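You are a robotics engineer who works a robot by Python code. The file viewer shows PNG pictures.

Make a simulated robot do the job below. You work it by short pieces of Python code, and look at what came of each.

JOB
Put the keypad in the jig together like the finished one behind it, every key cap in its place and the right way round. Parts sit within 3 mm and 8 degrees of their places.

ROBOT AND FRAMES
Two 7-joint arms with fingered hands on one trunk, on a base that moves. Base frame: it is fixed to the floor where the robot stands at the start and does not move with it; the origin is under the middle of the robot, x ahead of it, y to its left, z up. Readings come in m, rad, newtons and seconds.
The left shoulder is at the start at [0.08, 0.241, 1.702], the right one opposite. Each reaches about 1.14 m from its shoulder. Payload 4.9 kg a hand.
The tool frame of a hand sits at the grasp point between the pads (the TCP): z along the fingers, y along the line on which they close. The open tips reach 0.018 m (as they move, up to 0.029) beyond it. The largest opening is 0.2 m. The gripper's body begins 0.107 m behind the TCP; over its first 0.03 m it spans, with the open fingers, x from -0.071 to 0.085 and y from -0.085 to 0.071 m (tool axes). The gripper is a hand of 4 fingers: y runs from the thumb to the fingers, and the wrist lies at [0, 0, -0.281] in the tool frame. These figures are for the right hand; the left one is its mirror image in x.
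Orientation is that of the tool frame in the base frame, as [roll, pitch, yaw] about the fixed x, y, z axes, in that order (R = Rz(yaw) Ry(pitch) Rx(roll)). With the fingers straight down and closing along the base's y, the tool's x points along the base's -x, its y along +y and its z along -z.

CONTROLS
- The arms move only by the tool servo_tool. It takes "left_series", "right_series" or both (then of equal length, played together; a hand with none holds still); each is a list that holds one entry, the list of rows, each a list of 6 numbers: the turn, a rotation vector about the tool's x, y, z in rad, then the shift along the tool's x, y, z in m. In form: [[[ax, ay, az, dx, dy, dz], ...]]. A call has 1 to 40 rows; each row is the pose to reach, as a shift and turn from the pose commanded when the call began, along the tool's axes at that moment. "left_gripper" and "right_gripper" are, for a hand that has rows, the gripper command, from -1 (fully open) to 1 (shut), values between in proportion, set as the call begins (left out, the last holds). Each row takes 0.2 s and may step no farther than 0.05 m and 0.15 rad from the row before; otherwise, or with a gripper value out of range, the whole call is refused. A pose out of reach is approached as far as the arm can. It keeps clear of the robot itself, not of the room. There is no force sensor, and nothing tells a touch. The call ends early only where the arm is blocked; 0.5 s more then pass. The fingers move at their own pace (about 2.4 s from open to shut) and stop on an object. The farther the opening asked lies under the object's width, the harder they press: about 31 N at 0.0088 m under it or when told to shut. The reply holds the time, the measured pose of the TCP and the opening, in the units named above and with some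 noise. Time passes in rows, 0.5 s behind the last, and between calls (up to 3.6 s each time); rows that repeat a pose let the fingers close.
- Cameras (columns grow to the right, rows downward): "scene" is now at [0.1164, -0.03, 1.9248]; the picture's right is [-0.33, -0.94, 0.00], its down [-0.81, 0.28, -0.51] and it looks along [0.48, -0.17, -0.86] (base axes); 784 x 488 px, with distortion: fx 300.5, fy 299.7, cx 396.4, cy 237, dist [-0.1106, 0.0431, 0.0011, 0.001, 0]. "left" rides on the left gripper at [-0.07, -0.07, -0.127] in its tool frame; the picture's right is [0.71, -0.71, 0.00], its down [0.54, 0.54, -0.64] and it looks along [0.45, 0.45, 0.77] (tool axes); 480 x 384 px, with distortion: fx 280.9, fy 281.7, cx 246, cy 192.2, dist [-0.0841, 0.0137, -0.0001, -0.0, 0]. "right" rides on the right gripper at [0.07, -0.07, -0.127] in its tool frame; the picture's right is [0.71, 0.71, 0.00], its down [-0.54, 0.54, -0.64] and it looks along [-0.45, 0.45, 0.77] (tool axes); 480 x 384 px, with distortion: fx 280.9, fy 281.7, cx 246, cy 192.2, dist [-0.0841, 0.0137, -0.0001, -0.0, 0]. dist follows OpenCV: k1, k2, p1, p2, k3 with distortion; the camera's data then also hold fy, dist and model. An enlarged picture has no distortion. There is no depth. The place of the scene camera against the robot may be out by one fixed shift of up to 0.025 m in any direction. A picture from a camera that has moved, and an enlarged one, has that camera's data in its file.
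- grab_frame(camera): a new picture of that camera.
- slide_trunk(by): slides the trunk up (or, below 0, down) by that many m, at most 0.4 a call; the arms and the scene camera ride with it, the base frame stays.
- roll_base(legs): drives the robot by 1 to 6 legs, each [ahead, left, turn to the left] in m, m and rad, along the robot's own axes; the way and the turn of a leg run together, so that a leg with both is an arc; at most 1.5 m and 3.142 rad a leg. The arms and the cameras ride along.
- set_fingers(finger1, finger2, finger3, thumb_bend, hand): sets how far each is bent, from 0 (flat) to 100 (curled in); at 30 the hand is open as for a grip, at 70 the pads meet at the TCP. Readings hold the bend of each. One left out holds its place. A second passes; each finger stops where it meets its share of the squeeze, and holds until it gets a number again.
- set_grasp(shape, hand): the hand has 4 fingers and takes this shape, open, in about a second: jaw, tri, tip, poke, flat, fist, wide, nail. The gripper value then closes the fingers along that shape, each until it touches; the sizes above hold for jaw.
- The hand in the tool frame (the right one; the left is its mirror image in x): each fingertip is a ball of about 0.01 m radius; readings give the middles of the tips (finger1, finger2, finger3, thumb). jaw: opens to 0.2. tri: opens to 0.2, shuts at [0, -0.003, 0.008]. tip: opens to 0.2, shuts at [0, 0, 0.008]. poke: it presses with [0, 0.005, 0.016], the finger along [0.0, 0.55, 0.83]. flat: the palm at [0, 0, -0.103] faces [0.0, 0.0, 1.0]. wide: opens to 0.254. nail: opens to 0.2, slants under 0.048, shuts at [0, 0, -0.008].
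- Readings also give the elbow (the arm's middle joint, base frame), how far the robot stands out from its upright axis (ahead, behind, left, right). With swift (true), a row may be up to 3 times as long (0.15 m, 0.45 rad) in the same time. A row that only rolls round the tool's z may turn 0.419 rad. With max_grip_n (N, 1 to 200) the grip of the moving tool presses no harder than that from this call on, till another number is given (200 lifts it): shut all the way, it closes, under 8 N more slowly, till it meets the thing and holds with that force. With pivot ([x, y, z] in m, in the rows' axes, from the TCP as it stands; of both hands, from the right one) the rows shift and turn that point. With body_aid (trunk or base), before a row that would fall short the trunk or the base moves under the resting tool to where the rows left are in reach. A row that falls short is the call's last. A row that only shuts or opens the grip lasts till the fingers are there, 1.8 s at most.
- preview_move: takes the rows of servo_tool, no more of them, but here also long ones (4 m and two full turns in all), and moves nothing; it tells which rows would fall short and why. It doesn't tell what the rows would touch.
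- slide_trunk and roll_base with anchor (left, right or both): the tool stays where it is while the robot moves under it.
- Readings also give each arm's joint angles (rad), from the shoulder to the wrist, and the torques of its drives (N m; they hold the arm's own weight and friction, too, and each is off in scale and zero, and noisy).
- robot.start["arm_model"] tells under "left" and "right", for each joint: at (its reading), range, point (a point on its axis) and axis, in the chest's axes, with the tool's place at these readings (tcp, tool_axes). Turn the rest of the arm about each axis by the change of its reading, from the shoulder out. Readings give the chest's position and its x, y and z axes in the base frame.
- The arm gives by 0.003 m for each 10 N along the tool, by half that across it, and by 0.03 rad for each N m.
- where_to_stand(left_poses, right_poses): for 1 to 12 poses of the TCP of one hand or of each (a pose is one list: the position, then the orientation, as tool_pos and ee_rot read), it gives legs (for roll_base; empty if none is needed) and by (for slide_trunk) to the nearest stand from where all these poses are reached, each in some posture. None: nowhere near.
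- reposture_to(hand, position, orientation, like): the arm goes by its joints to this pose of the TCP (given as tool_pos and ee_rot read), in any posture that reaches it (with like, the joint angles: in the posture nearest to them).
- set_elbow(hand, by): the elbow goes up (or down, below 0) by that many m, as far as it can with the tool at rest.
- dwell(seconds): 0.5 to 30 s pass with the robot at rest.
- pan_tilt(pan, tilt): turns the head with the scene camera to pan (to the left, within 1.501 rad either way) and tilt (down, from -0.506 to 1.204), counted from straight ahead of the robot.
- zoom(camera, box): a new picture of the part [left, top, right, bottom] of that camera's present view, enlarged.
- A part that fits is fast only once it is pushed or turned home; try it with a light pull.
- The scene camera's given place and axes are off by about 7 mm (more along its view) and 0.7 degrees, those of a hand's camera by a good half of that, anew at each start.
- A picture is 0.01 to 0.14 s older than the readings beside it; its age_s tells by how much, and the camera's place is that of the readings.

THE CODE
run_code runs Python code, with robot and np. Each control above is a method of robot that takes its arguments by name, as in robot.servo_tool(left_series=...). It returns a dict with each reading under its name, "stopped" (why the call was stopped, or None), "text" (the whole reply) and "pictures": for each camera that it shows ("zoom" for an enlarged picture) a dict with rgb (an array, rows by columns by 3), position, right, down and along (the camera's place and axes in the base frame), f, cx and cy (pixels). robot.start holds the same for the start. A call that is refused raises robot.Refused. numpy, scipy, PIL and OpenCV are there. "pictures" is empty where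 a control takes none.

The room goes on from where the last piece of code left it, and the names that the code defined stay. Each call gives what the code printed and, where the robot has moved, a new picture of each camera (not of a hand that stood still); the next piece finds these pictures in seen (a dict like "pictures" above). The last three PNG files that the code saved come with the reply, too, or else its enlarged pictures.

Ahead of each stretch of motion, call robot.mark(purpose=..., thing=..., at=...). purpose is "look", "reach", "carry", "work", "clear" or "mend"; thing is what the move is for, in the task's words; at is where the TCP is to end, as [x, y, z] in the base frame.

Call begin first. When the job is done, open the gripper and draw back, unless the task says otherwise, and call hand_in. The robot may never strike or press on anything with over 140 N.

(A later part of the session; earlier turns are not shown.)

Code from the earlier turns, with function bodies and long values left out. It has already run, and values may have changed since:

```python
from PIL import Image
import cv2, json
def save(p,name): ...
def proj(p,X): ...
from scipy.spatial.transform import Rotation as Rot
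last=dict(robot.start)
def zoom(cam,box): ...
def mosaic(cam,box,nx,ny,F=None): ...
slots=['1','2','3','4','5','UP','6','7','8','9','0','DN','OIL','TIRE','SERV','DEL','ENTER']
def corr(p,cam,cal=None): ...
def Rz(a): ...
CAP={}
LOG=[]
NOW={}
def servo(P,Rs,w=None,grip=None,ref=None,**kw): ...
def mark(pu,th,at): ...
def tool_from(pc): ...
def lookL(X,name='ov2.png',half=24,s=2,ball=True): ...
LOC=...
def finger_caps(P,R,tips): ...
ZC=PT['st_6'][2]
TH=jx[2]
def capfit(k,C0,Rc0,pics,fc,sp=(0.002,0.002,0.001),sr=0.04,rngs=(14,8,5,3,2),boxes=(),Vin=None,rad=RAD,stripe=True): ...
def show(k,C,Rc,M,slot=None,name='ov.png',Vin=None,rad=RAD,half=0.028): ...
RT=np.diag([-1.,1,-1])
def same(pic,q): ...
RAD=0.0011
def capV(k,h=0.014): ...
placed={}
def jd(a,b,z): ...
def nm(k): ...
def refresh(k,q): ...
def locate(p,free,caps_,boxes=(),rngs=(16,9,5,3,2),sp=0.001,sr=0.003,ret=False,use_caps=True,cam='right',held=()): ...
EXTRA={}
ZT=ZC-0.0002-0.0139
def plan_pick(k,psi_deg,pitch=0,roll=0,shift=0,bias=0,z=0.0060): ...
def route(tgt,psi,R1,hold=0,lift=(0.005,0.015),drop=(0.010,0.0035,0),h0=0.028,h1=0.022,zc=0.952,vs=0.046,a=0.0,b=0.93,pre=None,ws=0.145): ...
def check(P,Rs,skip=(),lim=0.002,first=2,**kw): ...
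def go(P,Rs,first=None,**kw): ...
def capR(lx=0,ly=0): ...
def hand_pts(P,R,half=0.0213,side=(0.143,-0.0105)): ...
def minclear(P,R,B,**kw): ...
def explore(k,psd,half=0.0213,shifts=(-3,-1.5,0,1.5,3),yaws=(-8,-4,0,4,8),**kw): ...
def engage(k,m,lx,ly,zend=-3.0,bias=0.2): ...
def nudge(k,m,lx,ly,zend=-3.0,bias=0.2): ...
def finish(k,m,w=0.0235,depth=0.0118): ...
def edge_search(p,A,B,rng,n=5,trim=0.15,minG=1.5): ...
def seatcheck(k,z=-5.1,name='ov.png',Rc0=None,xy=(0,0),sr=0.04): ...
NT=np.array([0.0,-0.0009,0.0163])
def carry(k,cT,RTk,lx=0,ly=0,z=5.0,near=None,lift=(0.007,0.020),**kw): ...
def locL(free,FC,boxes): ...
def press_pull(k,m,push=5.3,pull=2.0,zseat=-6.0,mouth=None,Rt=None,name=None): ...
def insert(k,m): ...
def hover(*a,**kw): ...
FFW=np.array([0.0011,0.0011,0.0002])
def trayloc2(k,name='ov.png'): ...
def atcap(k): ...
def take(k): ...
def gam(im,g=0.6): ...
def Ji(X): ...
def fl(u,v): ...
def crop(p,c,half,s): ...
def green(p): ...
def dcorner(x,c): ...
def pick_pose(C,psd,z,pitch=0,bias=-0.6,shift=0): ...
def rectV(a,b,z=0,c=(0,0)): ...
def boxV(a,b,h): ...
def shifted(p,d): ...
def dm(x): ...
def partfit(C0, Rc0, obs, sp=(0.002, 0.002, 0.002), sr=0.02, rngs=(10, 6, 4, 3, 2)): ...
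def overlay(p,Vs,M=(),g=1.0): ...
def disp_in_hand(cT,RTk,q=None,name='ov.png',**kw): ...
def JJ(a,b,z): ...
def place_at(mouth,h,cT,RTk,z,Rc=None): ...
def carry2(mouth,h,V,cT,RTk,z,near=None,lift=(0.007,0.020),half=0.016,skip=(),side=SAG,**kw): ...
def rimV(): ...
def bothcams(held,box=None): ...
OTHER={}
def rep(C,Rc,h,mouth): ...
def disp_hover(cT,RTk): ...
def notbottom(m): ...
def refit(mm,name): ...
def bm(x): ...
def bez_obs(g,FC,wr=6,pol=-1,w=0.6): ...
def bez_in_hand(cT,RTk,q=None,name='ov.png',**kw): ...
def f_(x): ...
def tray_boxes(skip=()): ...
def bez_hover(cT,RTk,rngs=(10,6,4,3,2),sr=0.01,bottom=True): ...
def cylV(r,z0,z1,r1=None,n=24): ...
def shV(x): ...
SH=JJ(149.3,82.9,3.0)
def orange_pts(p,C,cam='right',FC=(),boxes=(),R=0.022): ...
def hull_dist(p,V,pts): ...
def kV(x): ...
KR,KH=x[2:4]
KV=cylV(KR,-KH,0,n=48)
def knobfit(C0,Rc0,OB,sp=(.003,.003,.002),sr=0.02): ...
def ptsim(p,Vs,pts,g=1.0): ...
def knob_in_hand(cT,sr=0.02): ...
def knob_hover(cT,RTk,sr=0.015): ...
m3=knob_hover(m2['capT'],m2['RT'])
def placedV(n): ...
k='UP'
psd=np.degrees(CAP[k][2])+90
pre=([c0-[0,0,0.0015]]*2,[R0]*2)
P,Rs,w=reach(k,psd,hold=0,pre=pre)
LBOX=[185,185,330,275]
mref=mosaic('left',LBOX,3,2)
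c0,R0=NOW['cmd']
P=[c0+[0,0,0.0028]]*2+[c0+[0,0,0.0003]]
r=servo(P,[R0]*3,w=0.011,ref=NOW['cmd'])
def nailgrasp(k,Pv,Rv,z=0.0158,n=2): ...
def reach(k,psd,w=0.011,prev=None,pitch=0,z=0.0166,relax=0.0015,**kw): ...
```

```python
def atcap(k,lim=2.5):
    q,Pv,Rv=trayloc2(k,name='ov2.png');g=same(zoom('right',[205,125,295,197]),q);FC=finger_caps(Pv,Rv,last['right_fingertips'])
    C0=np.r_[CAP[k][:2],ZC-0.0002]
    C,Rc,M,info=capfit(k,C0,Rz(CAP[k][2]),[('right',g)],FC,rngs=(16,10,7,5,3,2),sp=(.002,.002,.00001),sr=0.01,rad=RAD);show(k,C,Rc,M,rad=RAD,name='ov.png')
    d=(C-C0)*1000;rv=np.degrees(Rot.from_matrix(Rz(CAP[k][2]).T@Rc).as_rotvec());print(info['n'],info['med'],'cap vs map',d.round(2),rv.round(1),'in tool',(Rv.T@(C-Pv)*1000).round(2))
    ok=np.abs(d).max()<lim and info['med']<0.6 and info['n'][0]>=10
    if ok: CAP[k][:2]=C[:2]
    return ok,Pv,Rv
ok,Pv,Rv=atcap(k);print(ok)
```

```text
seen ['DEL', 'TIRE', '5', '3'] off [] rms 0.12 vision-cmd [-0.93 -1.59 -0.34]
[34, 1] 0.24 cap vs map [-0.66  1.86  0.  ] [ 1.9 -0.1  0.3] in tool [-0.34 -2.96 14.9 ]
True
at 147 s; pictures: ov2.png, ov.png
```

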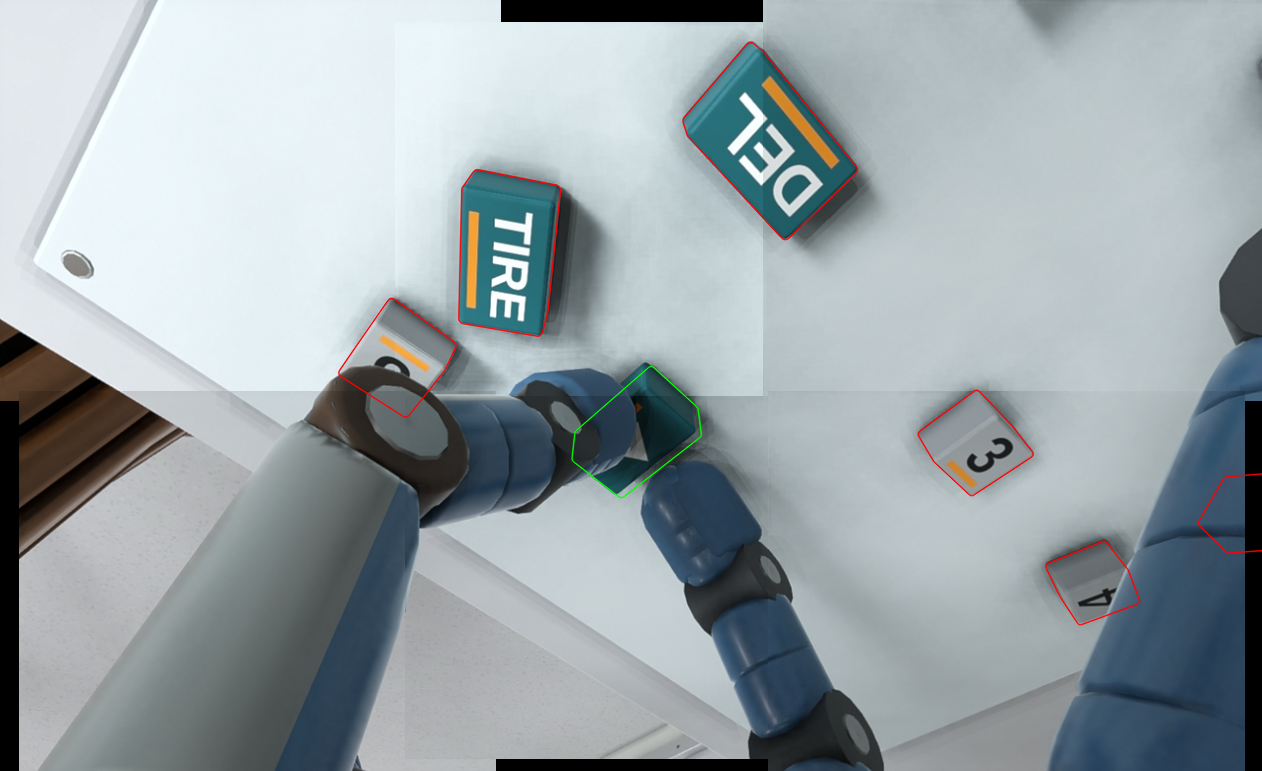

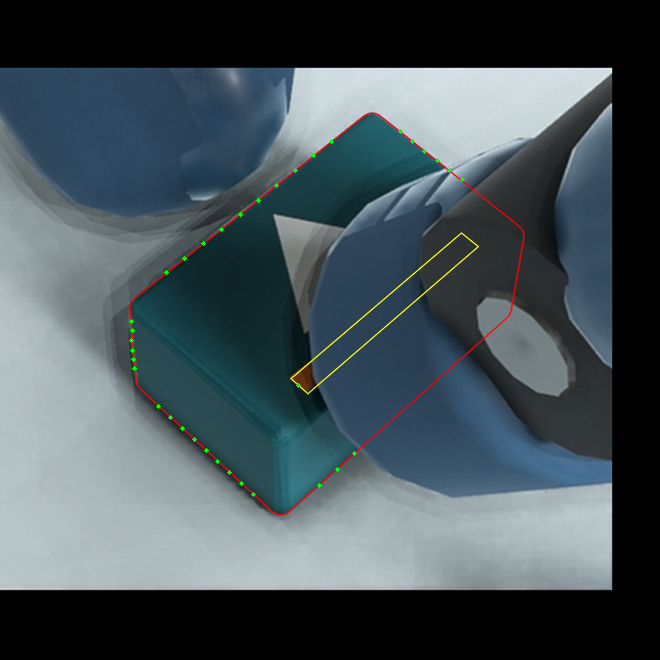

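```python
def heldfit(k,cT,RTk):
    g=zoom('right',[205,125,295,197]);p=corr(g,'right');P_,R_=tool_from(p);FC=finger_caps(P_,R_,last['right_fingertips'])
    RT0=Rot.from_rotvec([0,0,np.pi/2*np.round(Rot.from_matrix(RTk@RT.T).as_rotvec()[2]/(np.pi/2))]).as_matrix()@RT
    C,Rc,M,info=capfit(k,P_+R_@cT,R_@RT0,[('right',p)],FC,rngs=(18,12,8,5,3,2),sp=(.002,.001,.0003),sr=0.02,rad=RAD);show(k,C,Rc,M,rad=RAD,name='ov3.png')
    c=R_.T@(C-P_);print(info['n'],info['med'],'held',(c*1000).round(2),np.degrees(Rot.from_matrix((R_@RT0).T@Rc).as_rotvec()).round(1))
    if c[2]>0.0176: print('TOO SHALLOW')
    return np.array([c[0],-0.0004,0.0164]),RT0
def take(k):
    ok,Pv,Rv=atcap(k)
    if not ok: print('CHECK THE CAP');return None
    return heldfit(k,*nailgrasp(k,Pv,Rv))
H=heldfit(k,*nailgrasp(k,Pv,Rv,z=0.0155))
```

```text
shift [-0.3   1.53  0.6 ]
t=147.3 stop=None P=[ 0.6406 -0.1851  0.8879] err_mm=[-2.47  0.73 -0.49] err_deg=[ 0.2  -0.18  0.23] w=0.0102 tips=[-0.2 15.   8.1],[  0.5 -15.4   9.2] q7=1.395
t=148.6 stop=None P=[ 0.6417 -0.1855  0.8883] err_mm=[-1.36  0.38  0.37] err_deg=[ 0.22 -0.19  0.22] w=0.0015 tips=[-0.4 12.1  8.5],[  0.1 -10.2   7.6] q7=1.391
[[0.1402, -0.0001, -0.0082], [-0.0004, 0.0121, 0.0085], [-0.1377, 0.0006, -0.0058], [0.0001, -0.0102, 0.0076]]
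[22, 0] 0.21 held [-0.46 -2.6  16.32] [ 9.6 -0.8 -0.7]
at 149 s; pictures: scene, right, ov3.png
```

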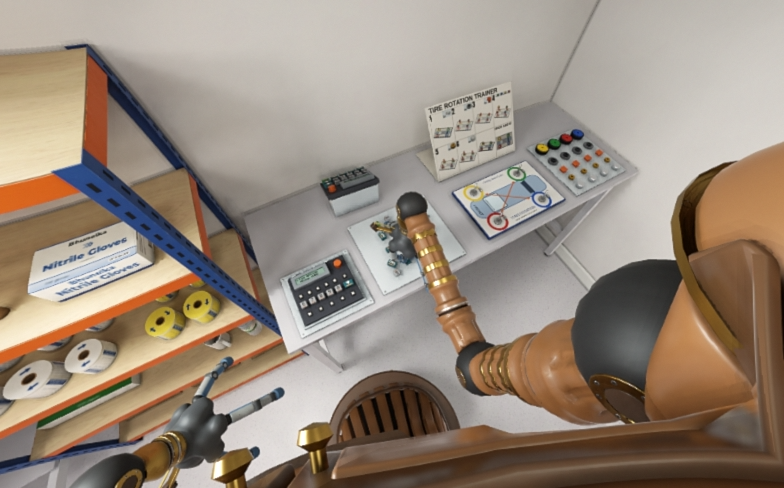

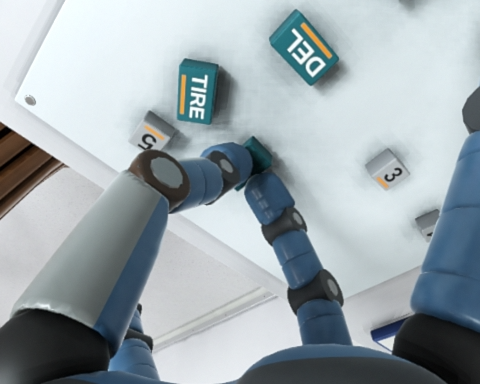

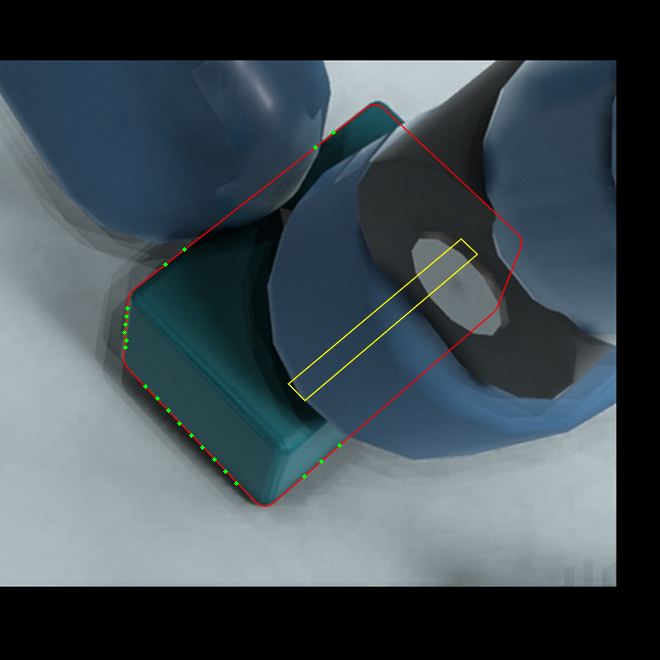

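```python
pl=robot.grab_frame(camera='left')['pictures']['left'];print(proj(corr(pl,'left'),NOW['P']-[0,0,0.02]))
gl=lookL(NOW['P']-[0,0,0.018],name='ov2.png',half=11,ball=False)
g=zoom('right',[215,130,285,186]);Image.fromarray(cv2.resize(gam(g['rgb'],0.55),None,fx=2,fy=2,interpolation=cv2.INTER_CUBIC)).save('ov.png')
print(last['right_joint torques'],[l[7] for l in LOG[-4:]])
```

```text
[[176.1845 245.1162]]
[0.35, 13.51, 0.82, 11.82, 0.08, -0.09, 0.09] [[0.0, 11.55, 0.25, 10.22, 0.21, -0.12, 0.11], [0.24, 13.78, 0.9, 12.75, 0.15, 0.08, 0.06], [0.15, 14.05, 0.51, 12.82, -0.02, 0.02, 0.08], [0.35, 13.51, 0.82, 11.82, 0.08, -0.09, 0.09]]
at 149 s; pictures: ov2.png, ov.png
```

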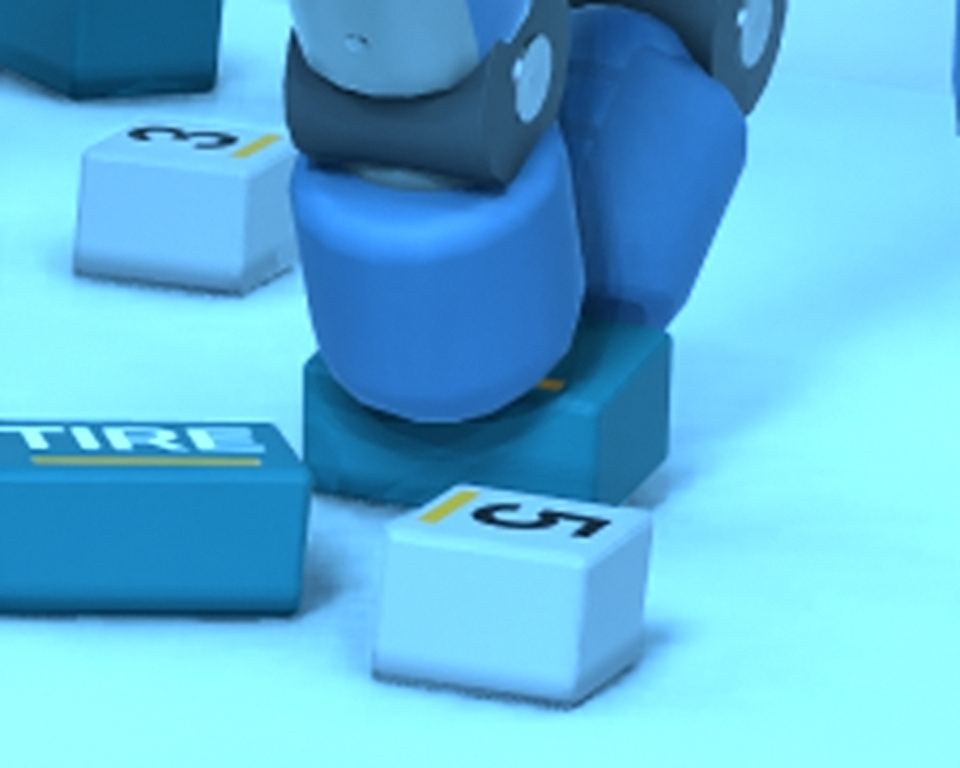

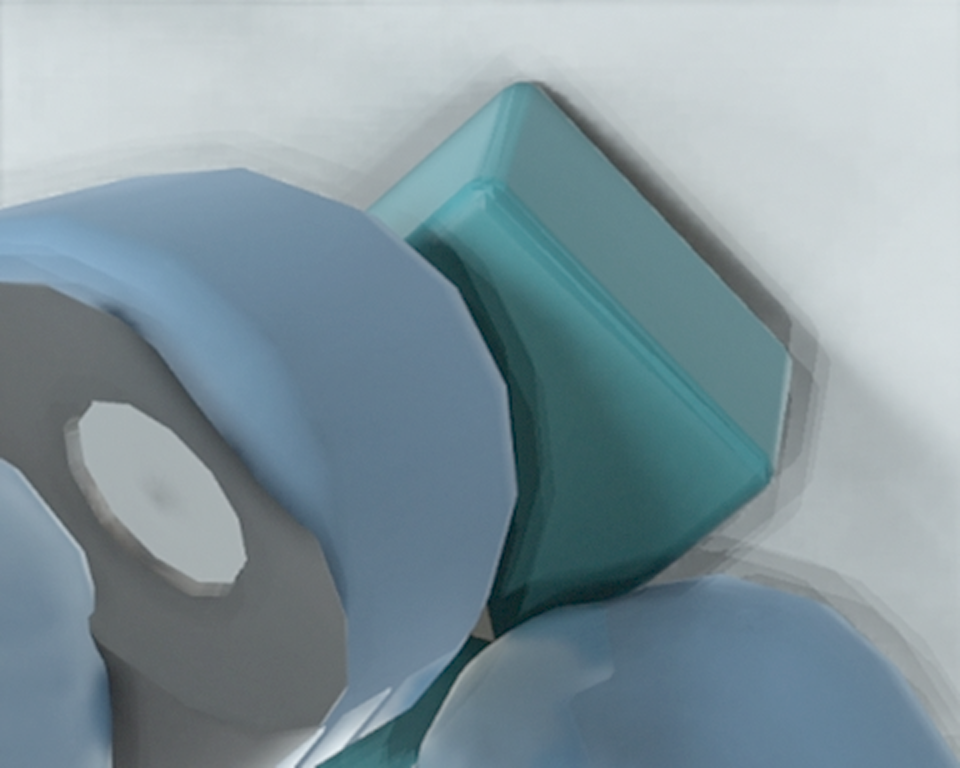

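```python
c0,R0=NOW['cmd'];P=[c0+[0,0,0.0008]]*2
mark('mend',nm(k),P[-1]);r=servo(P,[R0]*2,w=0.015,ref=NOW['cmd'])
ok,Pv,Rv=atcap(k,lim=4);print(ok)
```

```text
t=150.3 stop=None P=[ 0.6404 -0.1876  0.8874] err_mm=[-2.67 -1.7  -1.28] err_deg=[ 0.13 -0.18  0.09] w=0.0163 tips=[-0.7 18.3  7.1],[ -0.8 -19.7   7.9] q7=1.393
seen ['DEL', 'TIRE', '5', '3'] off [] rms 0.1 vision-cmd [-1.33 -1.22 -0.81]
[28, 0] 0.3 cap vs map [0.04 1.65 0.  ] [-0.  -0.5 -0.1] in tool [ 0.3  -2.55 15.83]
True
at 151 s; pictures: scene, right, ov2.png, ov.png
```

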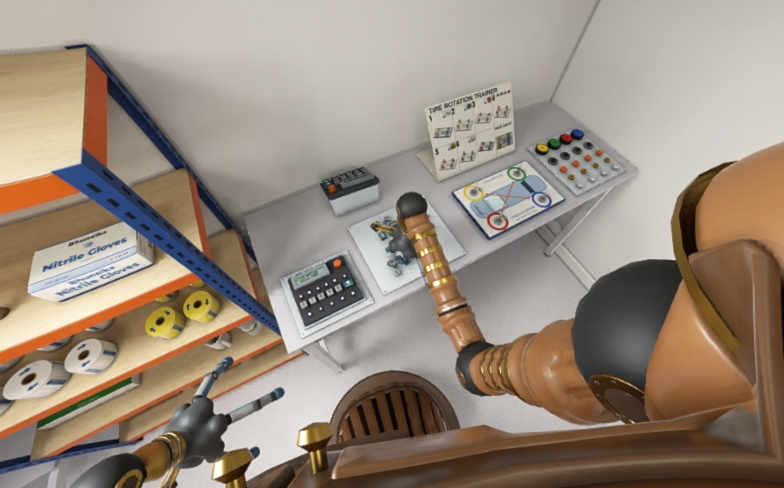

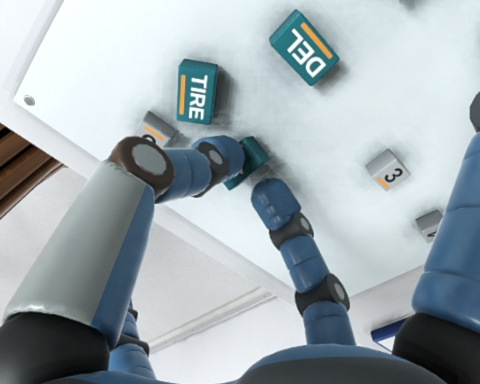

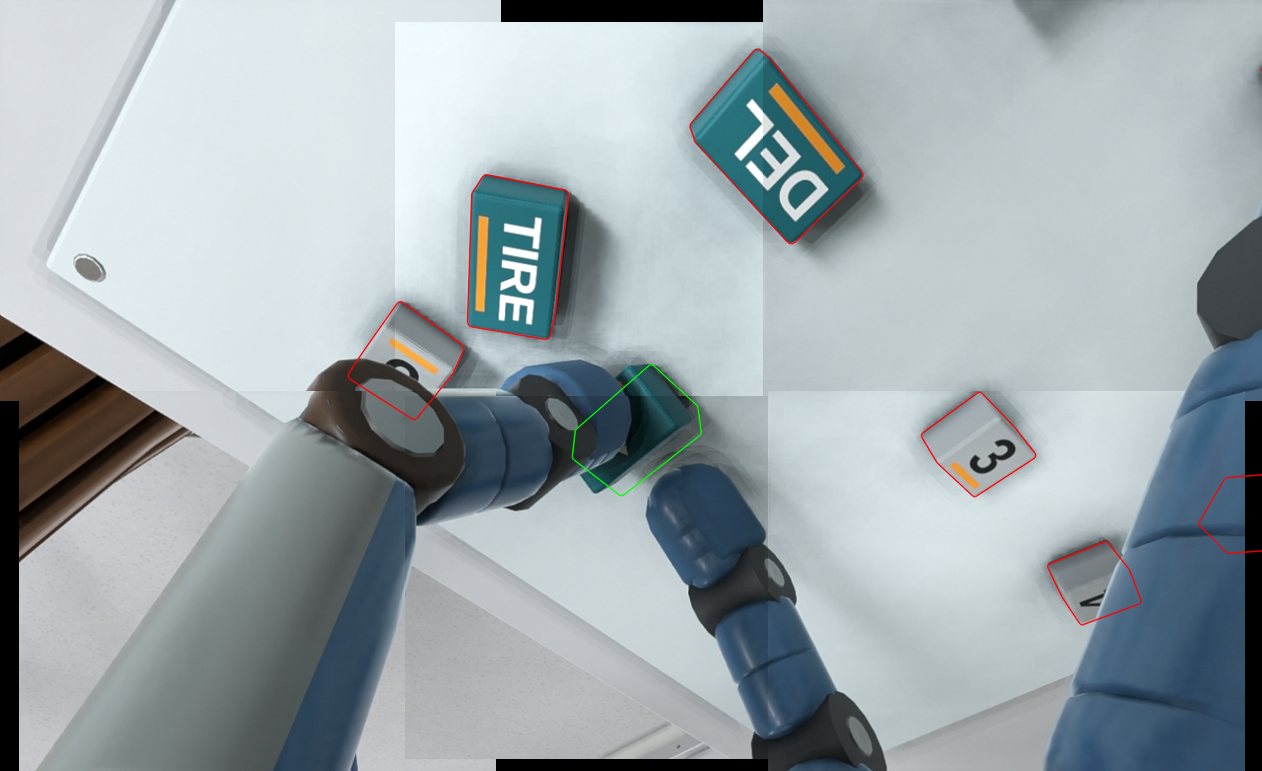

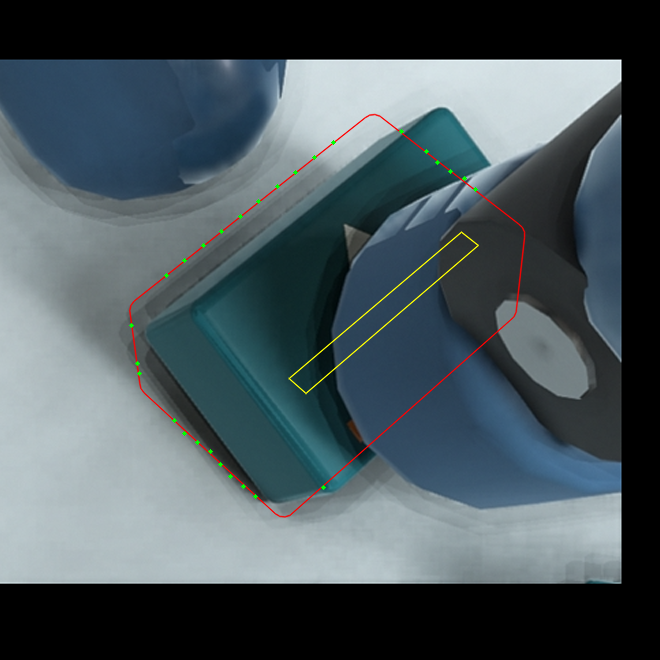

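```python
gl=lookL(NOW['P']-[0,0,0.018],name='ov2.png',half=11,ball=False)
q,Pv,Rv=trayloc2(k,name='ov.png');g=same(zoom('right',[205,125,295,197]),q);FC=finger_caps(Pv,Rv,last['right_fingertips'])
best=[]
Rk=Rz(CAP[k][2]);edge=np.r_[CAP[k][:2],ZT]+Rk@[0,-0.00945,0]
for a in(15,22,30,38):
    Rc0=Rk@Rot.from_rotvec([np.radians(a),0,0]).as_matrix();C0=edge+Rc0@[0,0.00945,0.0139]
    C,Rc,M,info=capfit(k,C0,Rc0,[('right',g)],FC,rngs=(14,10,7,5,3,2),sp=(.002,.002,.001),sr=0.05,rad=RAD)
    print(a,info['n'],info['med'],(Rv.T@(C-Pv)*1000).round(1),np.degrees(Rot.from_matrix(Rk.T@Rc).as_rotvec()).round(1));best.append((info['med']/info['n'][0],C,Rc,M))
_,C,Rc,M=min(best,key=lambda b:b[0]);show(k,C,Rc,M,rad=RAD,name='ov.png')
print(((capV(k)@Rc.T+C-Pv)@Rv*1000).round(1),last['right_fingertips'])
```

```text
seen ['DEL', 'TIRE', '5', '3'] off [] rms 0.08 vision-cmd [-1.32 -1.24 -0.81]
15 [31, 0] 0.45 [  5.4 -11.6   6.5] [ 19.6 -15.7  -5.8]
22 [35, 0] 0.12 [-0.1 -9.5 12.6] [32.1  1.4  0.2]
30 [35, 0] 0.09 [-0.  -9.5 12.5] [32.   1.4  0.2]
38 [32, 0] 0.41 [  3.9 -12.1   9.7] [ 31.5 -13.7  -3.1]
[[ 15.2 -10.2  29.2]
 [-14.7 -10.   29.7]
 [-14.8   6.1  19.6]
 [ 15.1   5.8  19.1]
 [ 14.9 -17.7  17.3]
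 [-15.  -17.5  17.9]
 [-15.   -1.4   7.8]
 [ 14.9  -1.6   7.2]] [[0.1459, 0.0004, -0.0129], [-0.0007, 0.0183, 0.0071], [-0.1453, -0.0003, -0.0136], [-0.0008, -0.0197, 0.0079]]
at 151 s; pictures: ov2.png, ov.png
```

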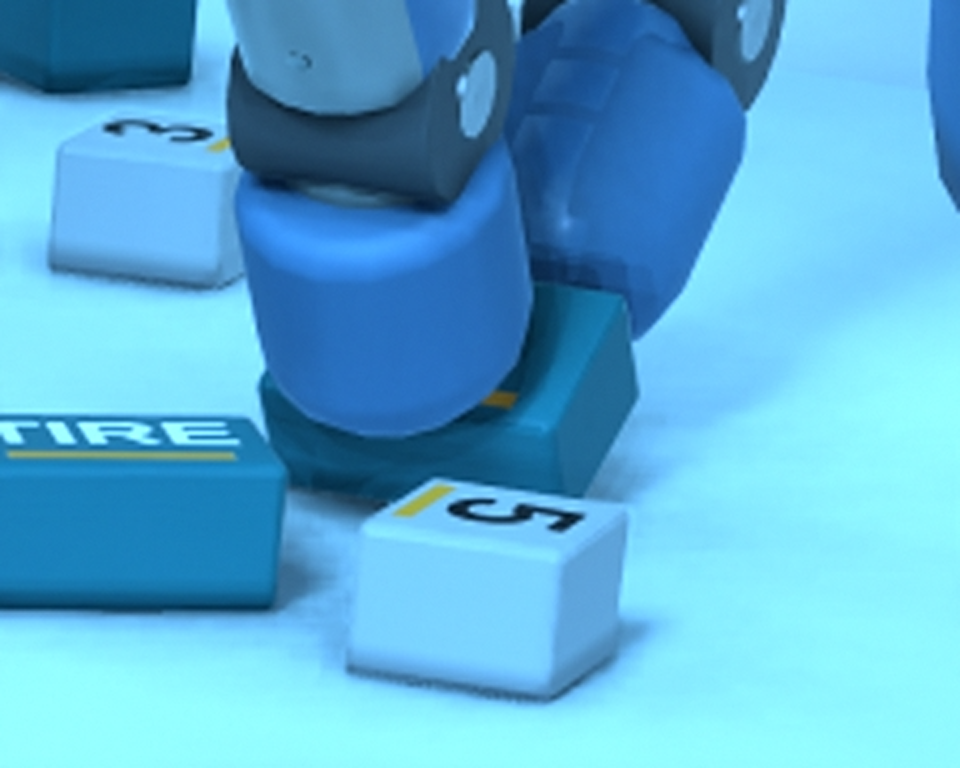

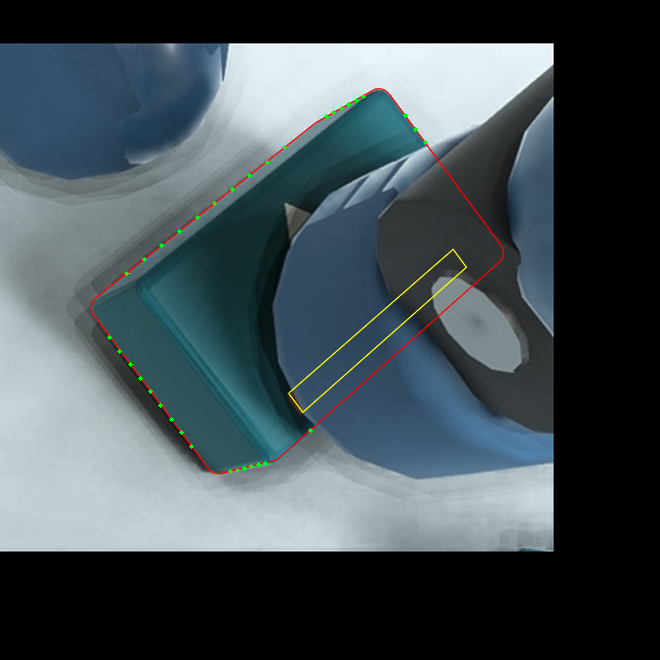

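```python
c0,R0=NOW['cmd'];P=[c0+[0,0,0.003],c0+[0,0,0.007]]
mark('mend',nm(k),P[-1]);r=servo(P,[R0]*2,ref=NOW['cmd'])
CAP[k][:2]=(edge+Rk@[0,0.00945,0])[:2]-[0,0.0016]
q,Pv,Rv=trayloc2(k,name='ov2.png');refresh(k,q);print(CAP[k])
ok,Pv,Rv=atcap(k,lim=4);print(ok)
```

```text
t=151.5 stop=None P=[ 0.6423 -0.1865  0.8965] err_mm=[-0.76 -0.6   0.77] err_deg=[ 0.16 -0.18  0.17] w=0.0153 tips=[-0.7 18.3  7.1],[  0.1 -16.5   8.3] q7=1.393
seen ['DEL', 'TIRE', '5', '3'] off [] rms 0.07 vision-cmd [-1.57 -1.   -0.77]
[ 0.6488 -0.1857 -2.9015]
seen ['DEL', 'TIRE', '5', '3'] off [] rms 0.06 vision-cmd [-1.57 -1.01 -0.79]
[20, 9] 0.42 cap vs map [-0.18 -0.08 -0.  ] [-0.2  0.  -2.4] in tool [ 7.14  0.36 22.87]
True
at 152 s; pictures: scene, right, ov2.png, ov.png
```

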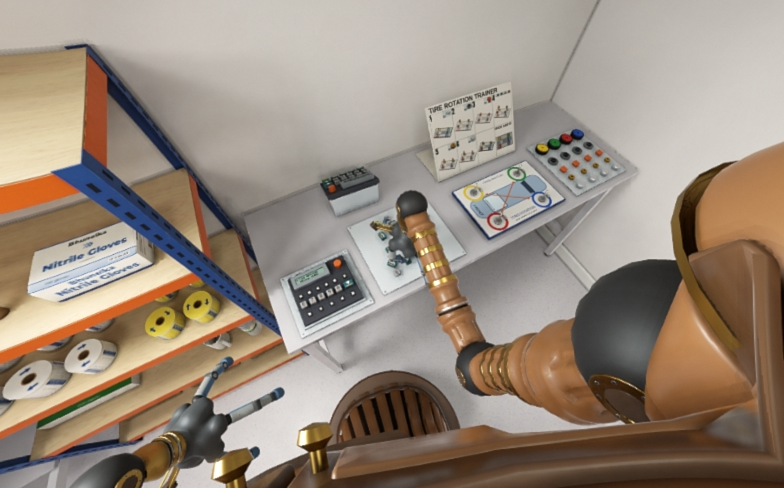

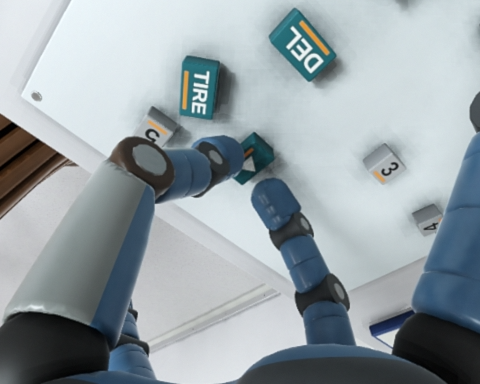

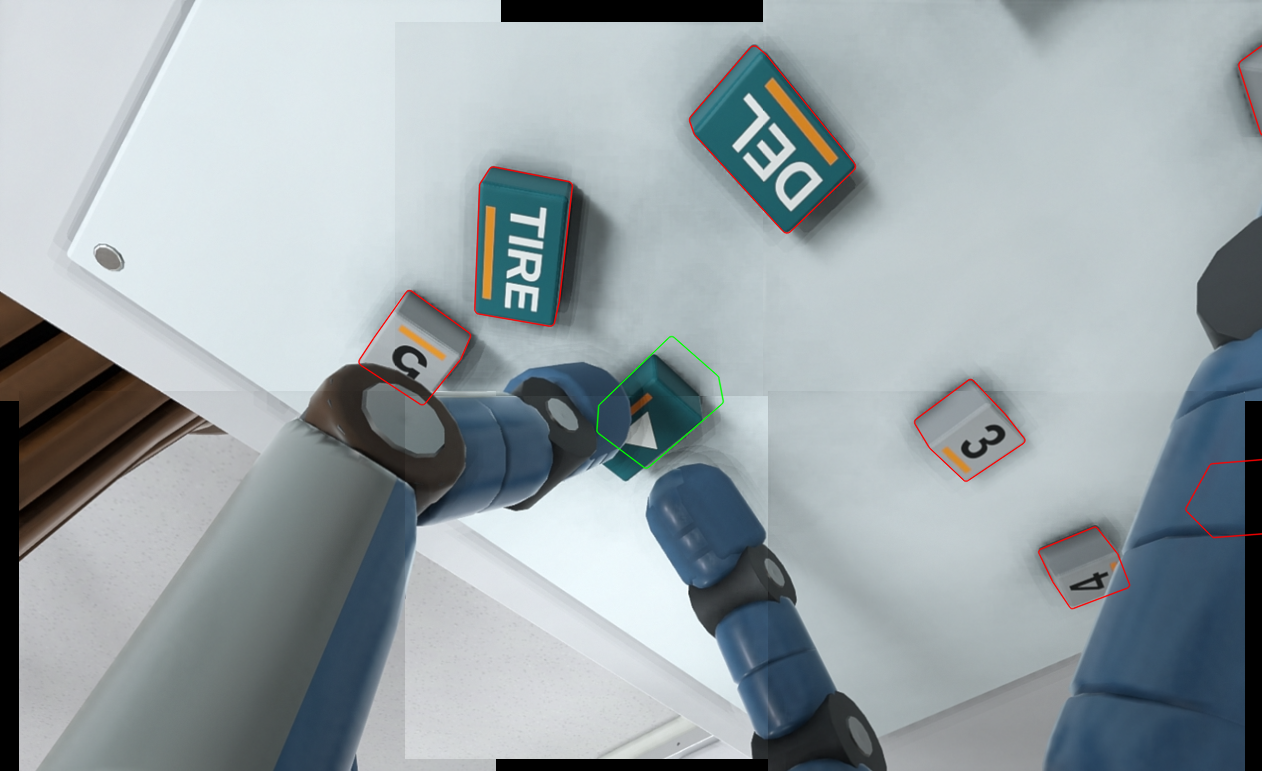

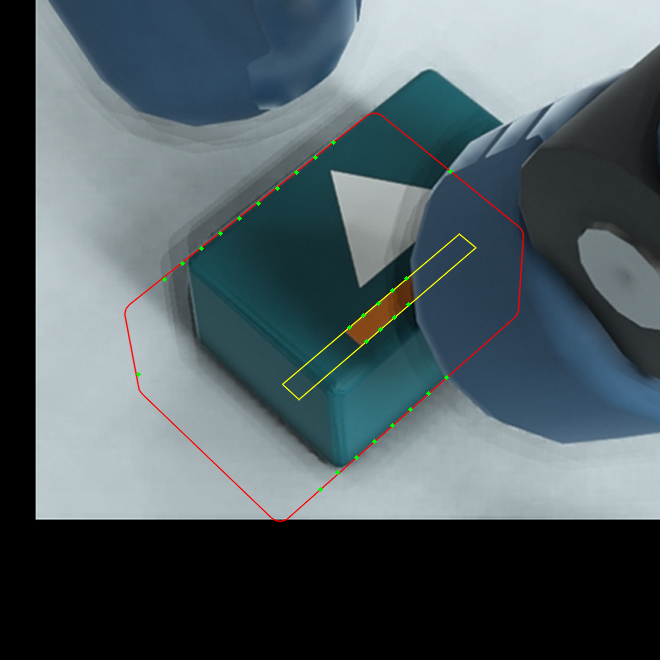

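```python
CAP[k][2]=np.radians(-168.8);CAP[k][:2]=CAP[k][:2]+0.007*np.array([np.cos(CAP[k][2]),np.sin(CAP[k][2])])
ok,Pv,Rv=atcap(k,lim=4);print(ok)
for l in LOG:
    t=np.array(l[8])
    if abs(t[1,1]-t[3,1])<0.024 and l[0]>55: print(l[0],(t[[1,3]]*1000).round(1).tolist(),((l[3]-l[1])*1000).round(1))
```

```text
seen ['DEL', 'TIRE', '5', '3'] off [] rms 0.07 vision-cmd [-1.56 -1.   -0.78]
[30, 7] 0.3 cap vs map [ 0.03 -0.02 -0.  ] [-0.2 -0.1  0.1] in tool [ 0.16  0.36 22.86]
True
58.3 [[0.5, 6.9, 8.0], [0.0, -4.8, 7.4]] [0.6 0.5 6.6]
59.2 [[0.5, 6.9, 8.0], [0.0, -4.8, 7.4]] [-0.  -0.4 -0.4]
74.5 [[-0.2, 10.0, 7.4], [-0.4, -8.7, 7.4]] [-0.7 -1.9 -0.8]
76.0 [[0.2, 10.1, 8.8], [0.5, -8.2, 8.1]] [-0.2 -1.   5. ]
76.8 [[0.2, 10.1, 8.8], [0.5, -8.2, 8.1]] [ 0.4 -0.9 -1.3]
77.3 [[0.2, 10.1, 8.8], [0.5, -8.2, 8.1]] [-0.4 -1.  -1. ]
82.8 [[-0.4, 10.0, 8.6], [0.3, -8.9, 8.0]] [-1.6 -2.3  0.1]
83.7 [[0.1, 10.6, 8.6], [0.0, -8.0, 8.4]] [-3.1 -1.1 -0.7]
87.1 [[0.1, 10.6, 8.6], [-0.2, -6.5, 7.7]] [ 0.7 -0.4  1. ]
88.2 [[0.1, 10.6, 8.6], [-0.2, -6.5, 7.7]] [ 0.1 -0.6  0.6]
89.6 [[0.1, 10.6, 8.6], [-0.2, -6.5, 7.7]] [-1.3  0.2  0.2]
94.9 [[-0.3, 10.2, 9.0], [0.1, -7.5, 8.9]] [-1.4  0.   1.6]
98.5 [[-0.5, 10.7, 10.2], [-0.5, -6.9, 8.0]] [ 0.5 -1.2  0.4]
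99.6 [[-0.5, 10.7, 10.2], [-0.5, -6.9, 8.0]] [ 0.7 -1.5 -0.4]
100.9 [[-0.5, 10.7, 10.2], [-0.5, -6.9, 8.0]] [-0.1 -1.3 -1.5]
134.7 [[-5.1, 11.9, 9.0], [0.4, -11.4, 7.8]] [-0.9 -1.2  0.1]
135.8 [[-5.1, 11.9, 9.0], [0.3, -9.9, 8.0]] [-0.9 -2.  -0.3]
138.1 [[-3.6, 12.0, 9.1], [0.7, -10.7, 7.7]] [ 0.  -0.9 -1.4]
139.3 [[-3.6, 12.0, 9.1], [0.7, -10.7, 7.7]] [-0.8 -1.1 -1.1]
140.3 [[-3.6, 12.0, 9.1], [-0.2, -10.1, 7.5]] [-0.6 -0.1  1. ]
141.8 [[-3.6, 12.0, 9.1], [-0.2, -11.2, 8.3]] [-0.7 -1.3 -1.3]
145.7 [[0.3, 9.0, 9.3], [0.0, -8.2, 9.2]] [-1.5 -1.8  2.3]
148.6 [[-0.4, 12.1, 8.5], [0.1, -10.2, 7.6]] [-1.4  0.4  0.4]
at 152 s; pictures: ov2.png, ov.png
```

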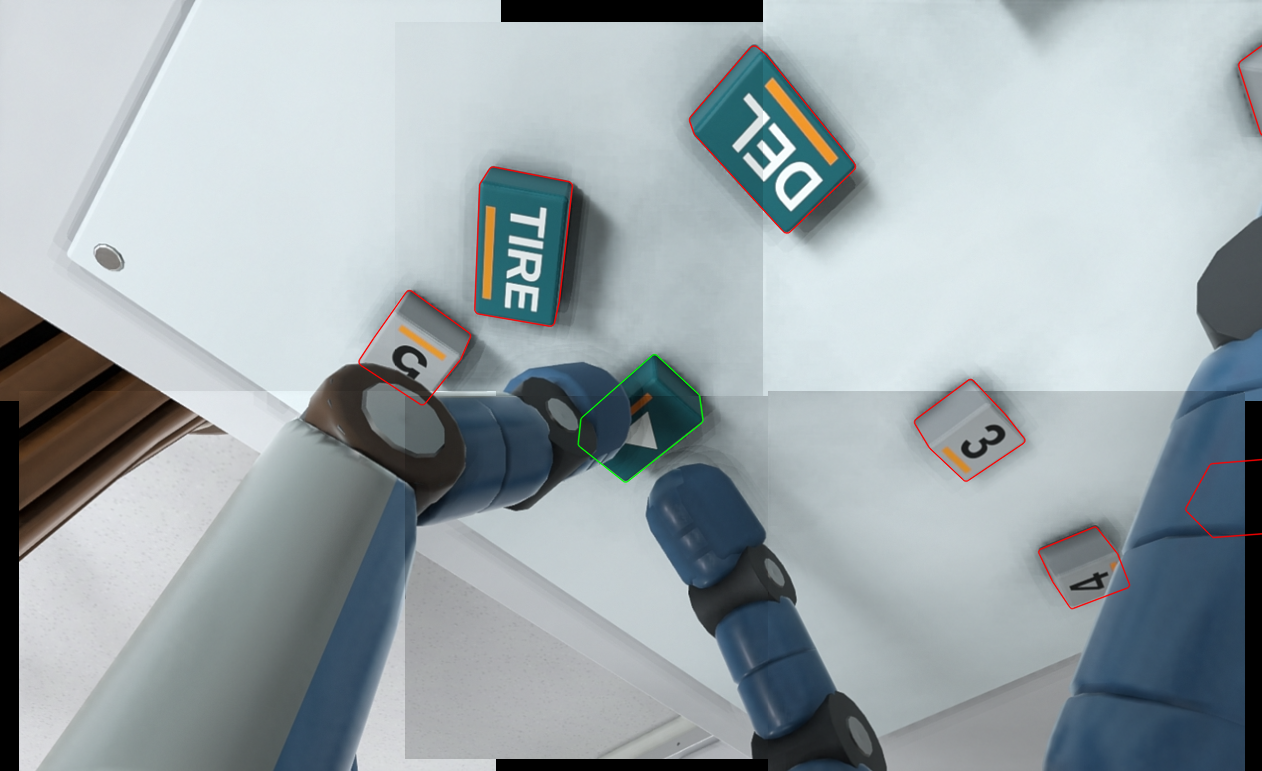

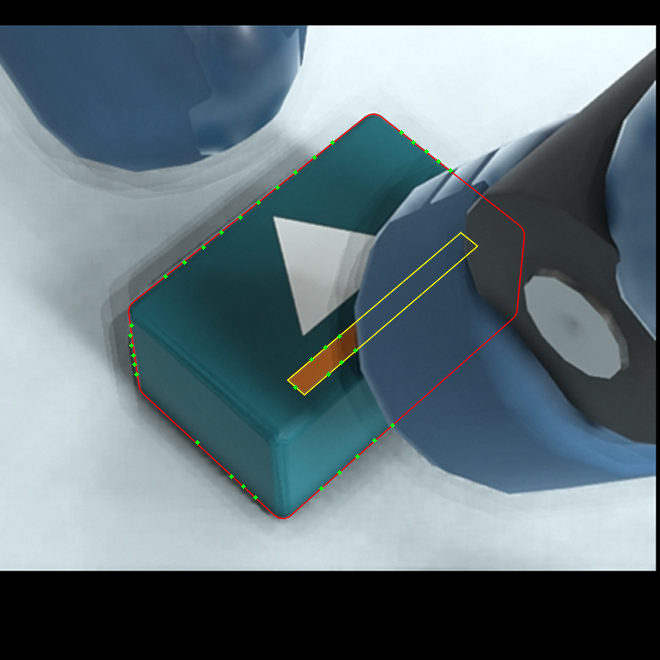

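```python
c0,R0=NOW['cmd'];now=Rv.T@(np.r_[CAP[k][:2],ZC-0.0002]-Pv);d=R0@(now-np.array([0.0002,-0.0005,0.0163]))
mark('reach',nm(k),c0+d);r=servo([c0+d*0.6,c0+d],[R0]*2,ref=NOW['cmd'])
def take(k,ylim=0.0018):
    for i in range(3):
        ok,Pv,Rv=atcap(k)
        if not ok: print('CHECK THE CAP');return None
        c0,R0=NOW['cmd'];now=Rv.T@(np.r_[CAP[k][:2],ZC-0.0002]-Pv)
        if now[2]<0.0172 and now[2]>0.0142 and abs(now[1]+0.0008)<ylim and abs(now[0])<0.003: break
        if i==2: print('NOT CENTRED');return None
        want=np.array([np.clip(now[0],-0.0012,0.0012),now[1]+(-0.0008-now[1])*0.7,0.0161]);d=R0@(now-want);print('adjust',(d*1000).round(2))
        mark('reach',nm(k),c0+d);servo([c0+d],[R0],ref=NOW['cmd'])
    d=np.array([0,0,np.clip(0.0159-now[2],-0.0012,0.0012)]);mark('reach',nm(k),c0+d)
    r=servo([c0+d]*2,[R0]*2,w=0.0,grip=200,ref=NOW['cmd']);print(r['right_fingertips'])
    return heldfit(k,np.array([now[0],NT[1],NT[2]]),Rv.T@Rz(CAP[k][2]))
H=take(k)
```

```text
t=152.4 stop=None P=[ 0.641  -0.1882  0.888 ] err_mm=[-2.15 -1.53 -1.2 ] err_deg=[ 0.17 -0.2   0.16] w=0.0153 tips=[-0.7 18.3  7.1],[  0.1 -16.5   8.3] q7=1.391
seen ['DEL', 'TIRE', '5', '3'] off [] rms 0.11 vision-cmd [-1.72 -1.8  -0.14]
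[35, 5] 0.39 cap vs map [-0.01  0.04 -0.  ] [-0.1 -0.1  0.1] in tool [ 0.53 -1.33 16.94]
t=153.2 stop=None P=[ 0.6415 -0.1883  0.888 ] err_mm=[-1.69 -1.55 -0.16] err_deg=[ 0.16 -0.23  0.16] w=0.0063 tips=[-0.5 10.2  7. ],[  0.  -10.1   6.8] q7=1.389
[[0.1436, -0.0005, -0.011], [-0.0005, 0.0102, 0.007], [-0.1444, 0.0003, -0.0121], [0.0, -0.0101, 0.0068]]
[23, 1] 0.21 held [ 0.49 -1.23 16.42] [2.1 2.  0.2]
at 153 s; pictures: scene, right, ov2.png, ov.png, ov3.png
```

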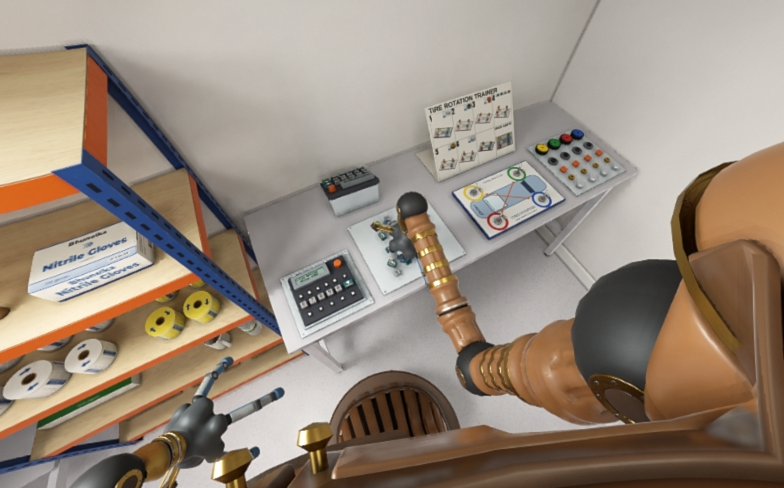

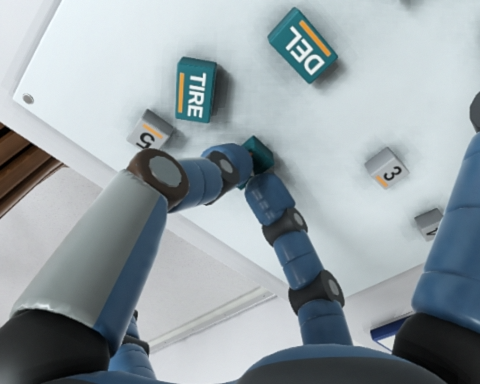

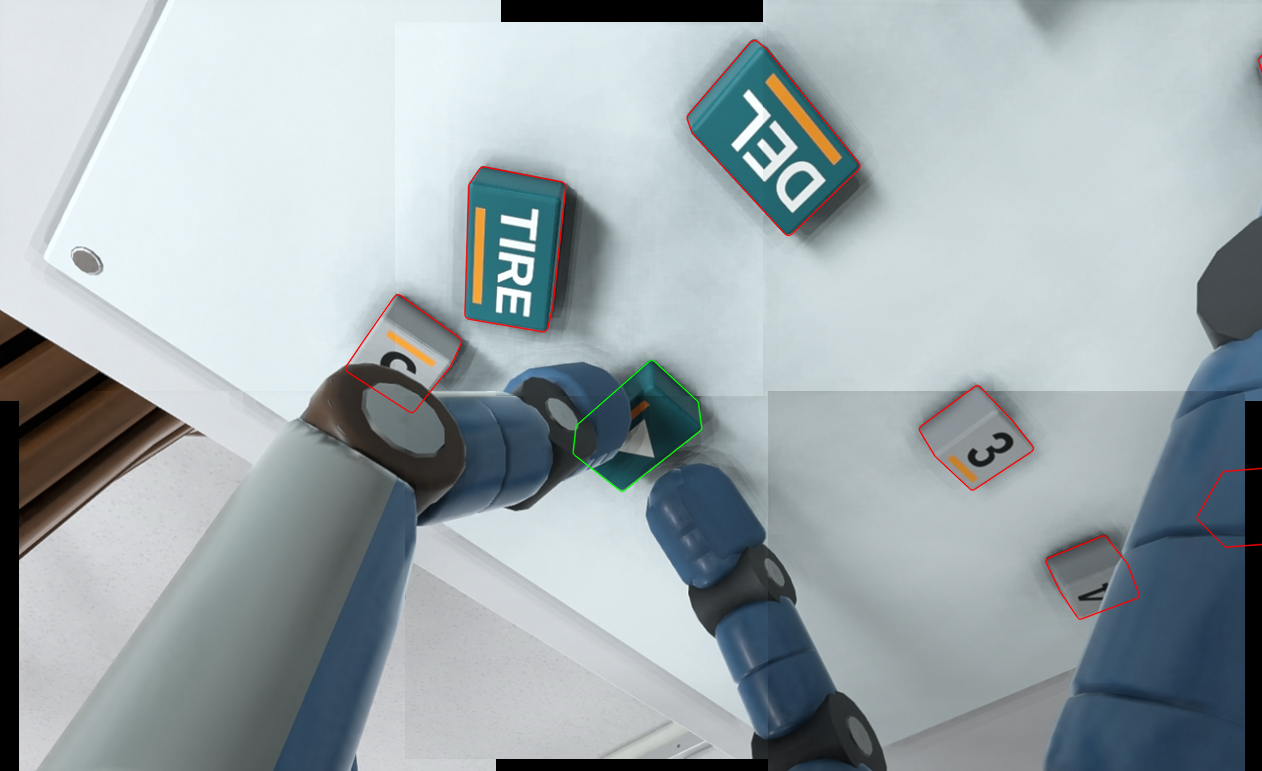

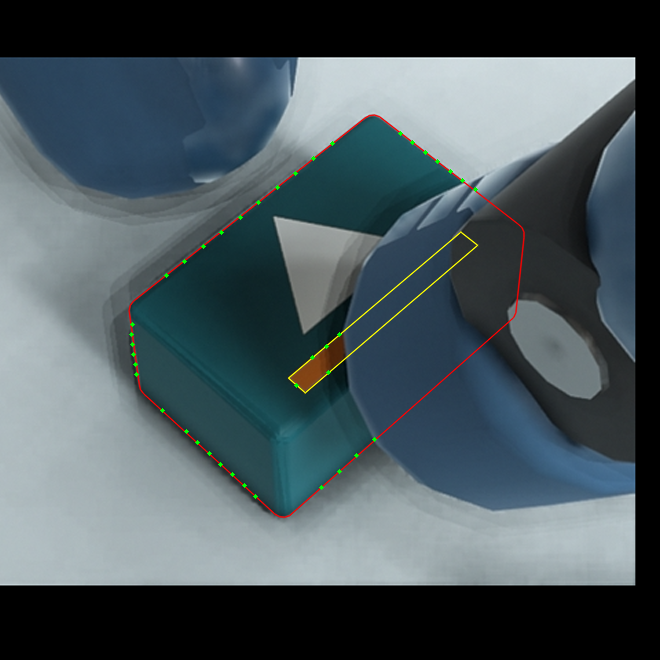

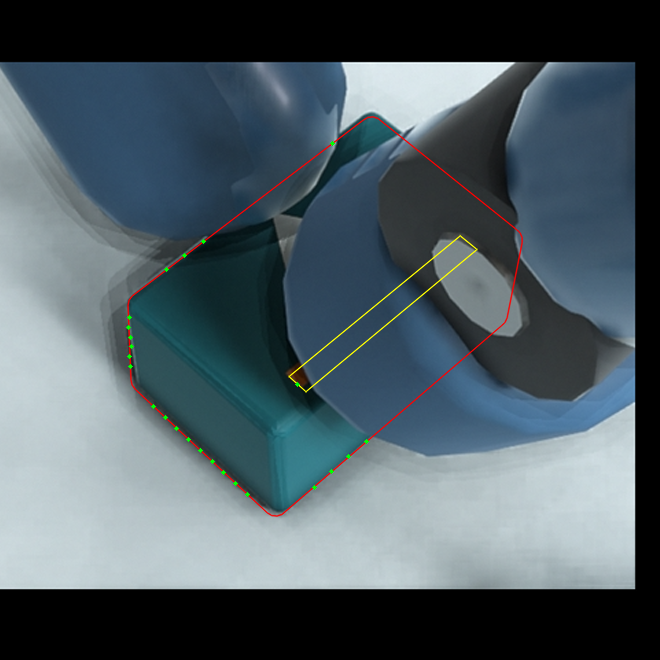

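```python
c0,R0=NOW['cmd'];P=[c0,c0+[0,0,0.006]]
mark('carry',nm(k),P[-1]);r=servo(P,[R0]*2,ref=NOW['cmd']);print(r['right_fingertips'])
H=heldfit(k,*H);gl=lookL(NOW['P']-[0,0,0.018],name='ov2.png',half=11,ball=False)
```

```text
t=154.1 stop=None P=[ 0.642  -0.1868  0.894 ] err_mm=[-1.19 -0.1  -0.1 ] err_deg=[ 0.17 -0.04  0.24] w=0.0017 tips=[ 0.4 10.2  8.1],[-0.2 -9.6  7.9] q7=1.389
[[0.1333, 0.0009, -0.0032], [0.0004, 0.0102, 0.0081], [-0.1342, 0.0001, -0.0029], [-0.0002, -0.0096, 0.0079]]
[22, 1] 0.2 held [ 0.35 -1.96 16.54] [ 1.9  0.2 -0.2]
at 154 s; pictures: scene, right, ov3.png, ov2.png
```

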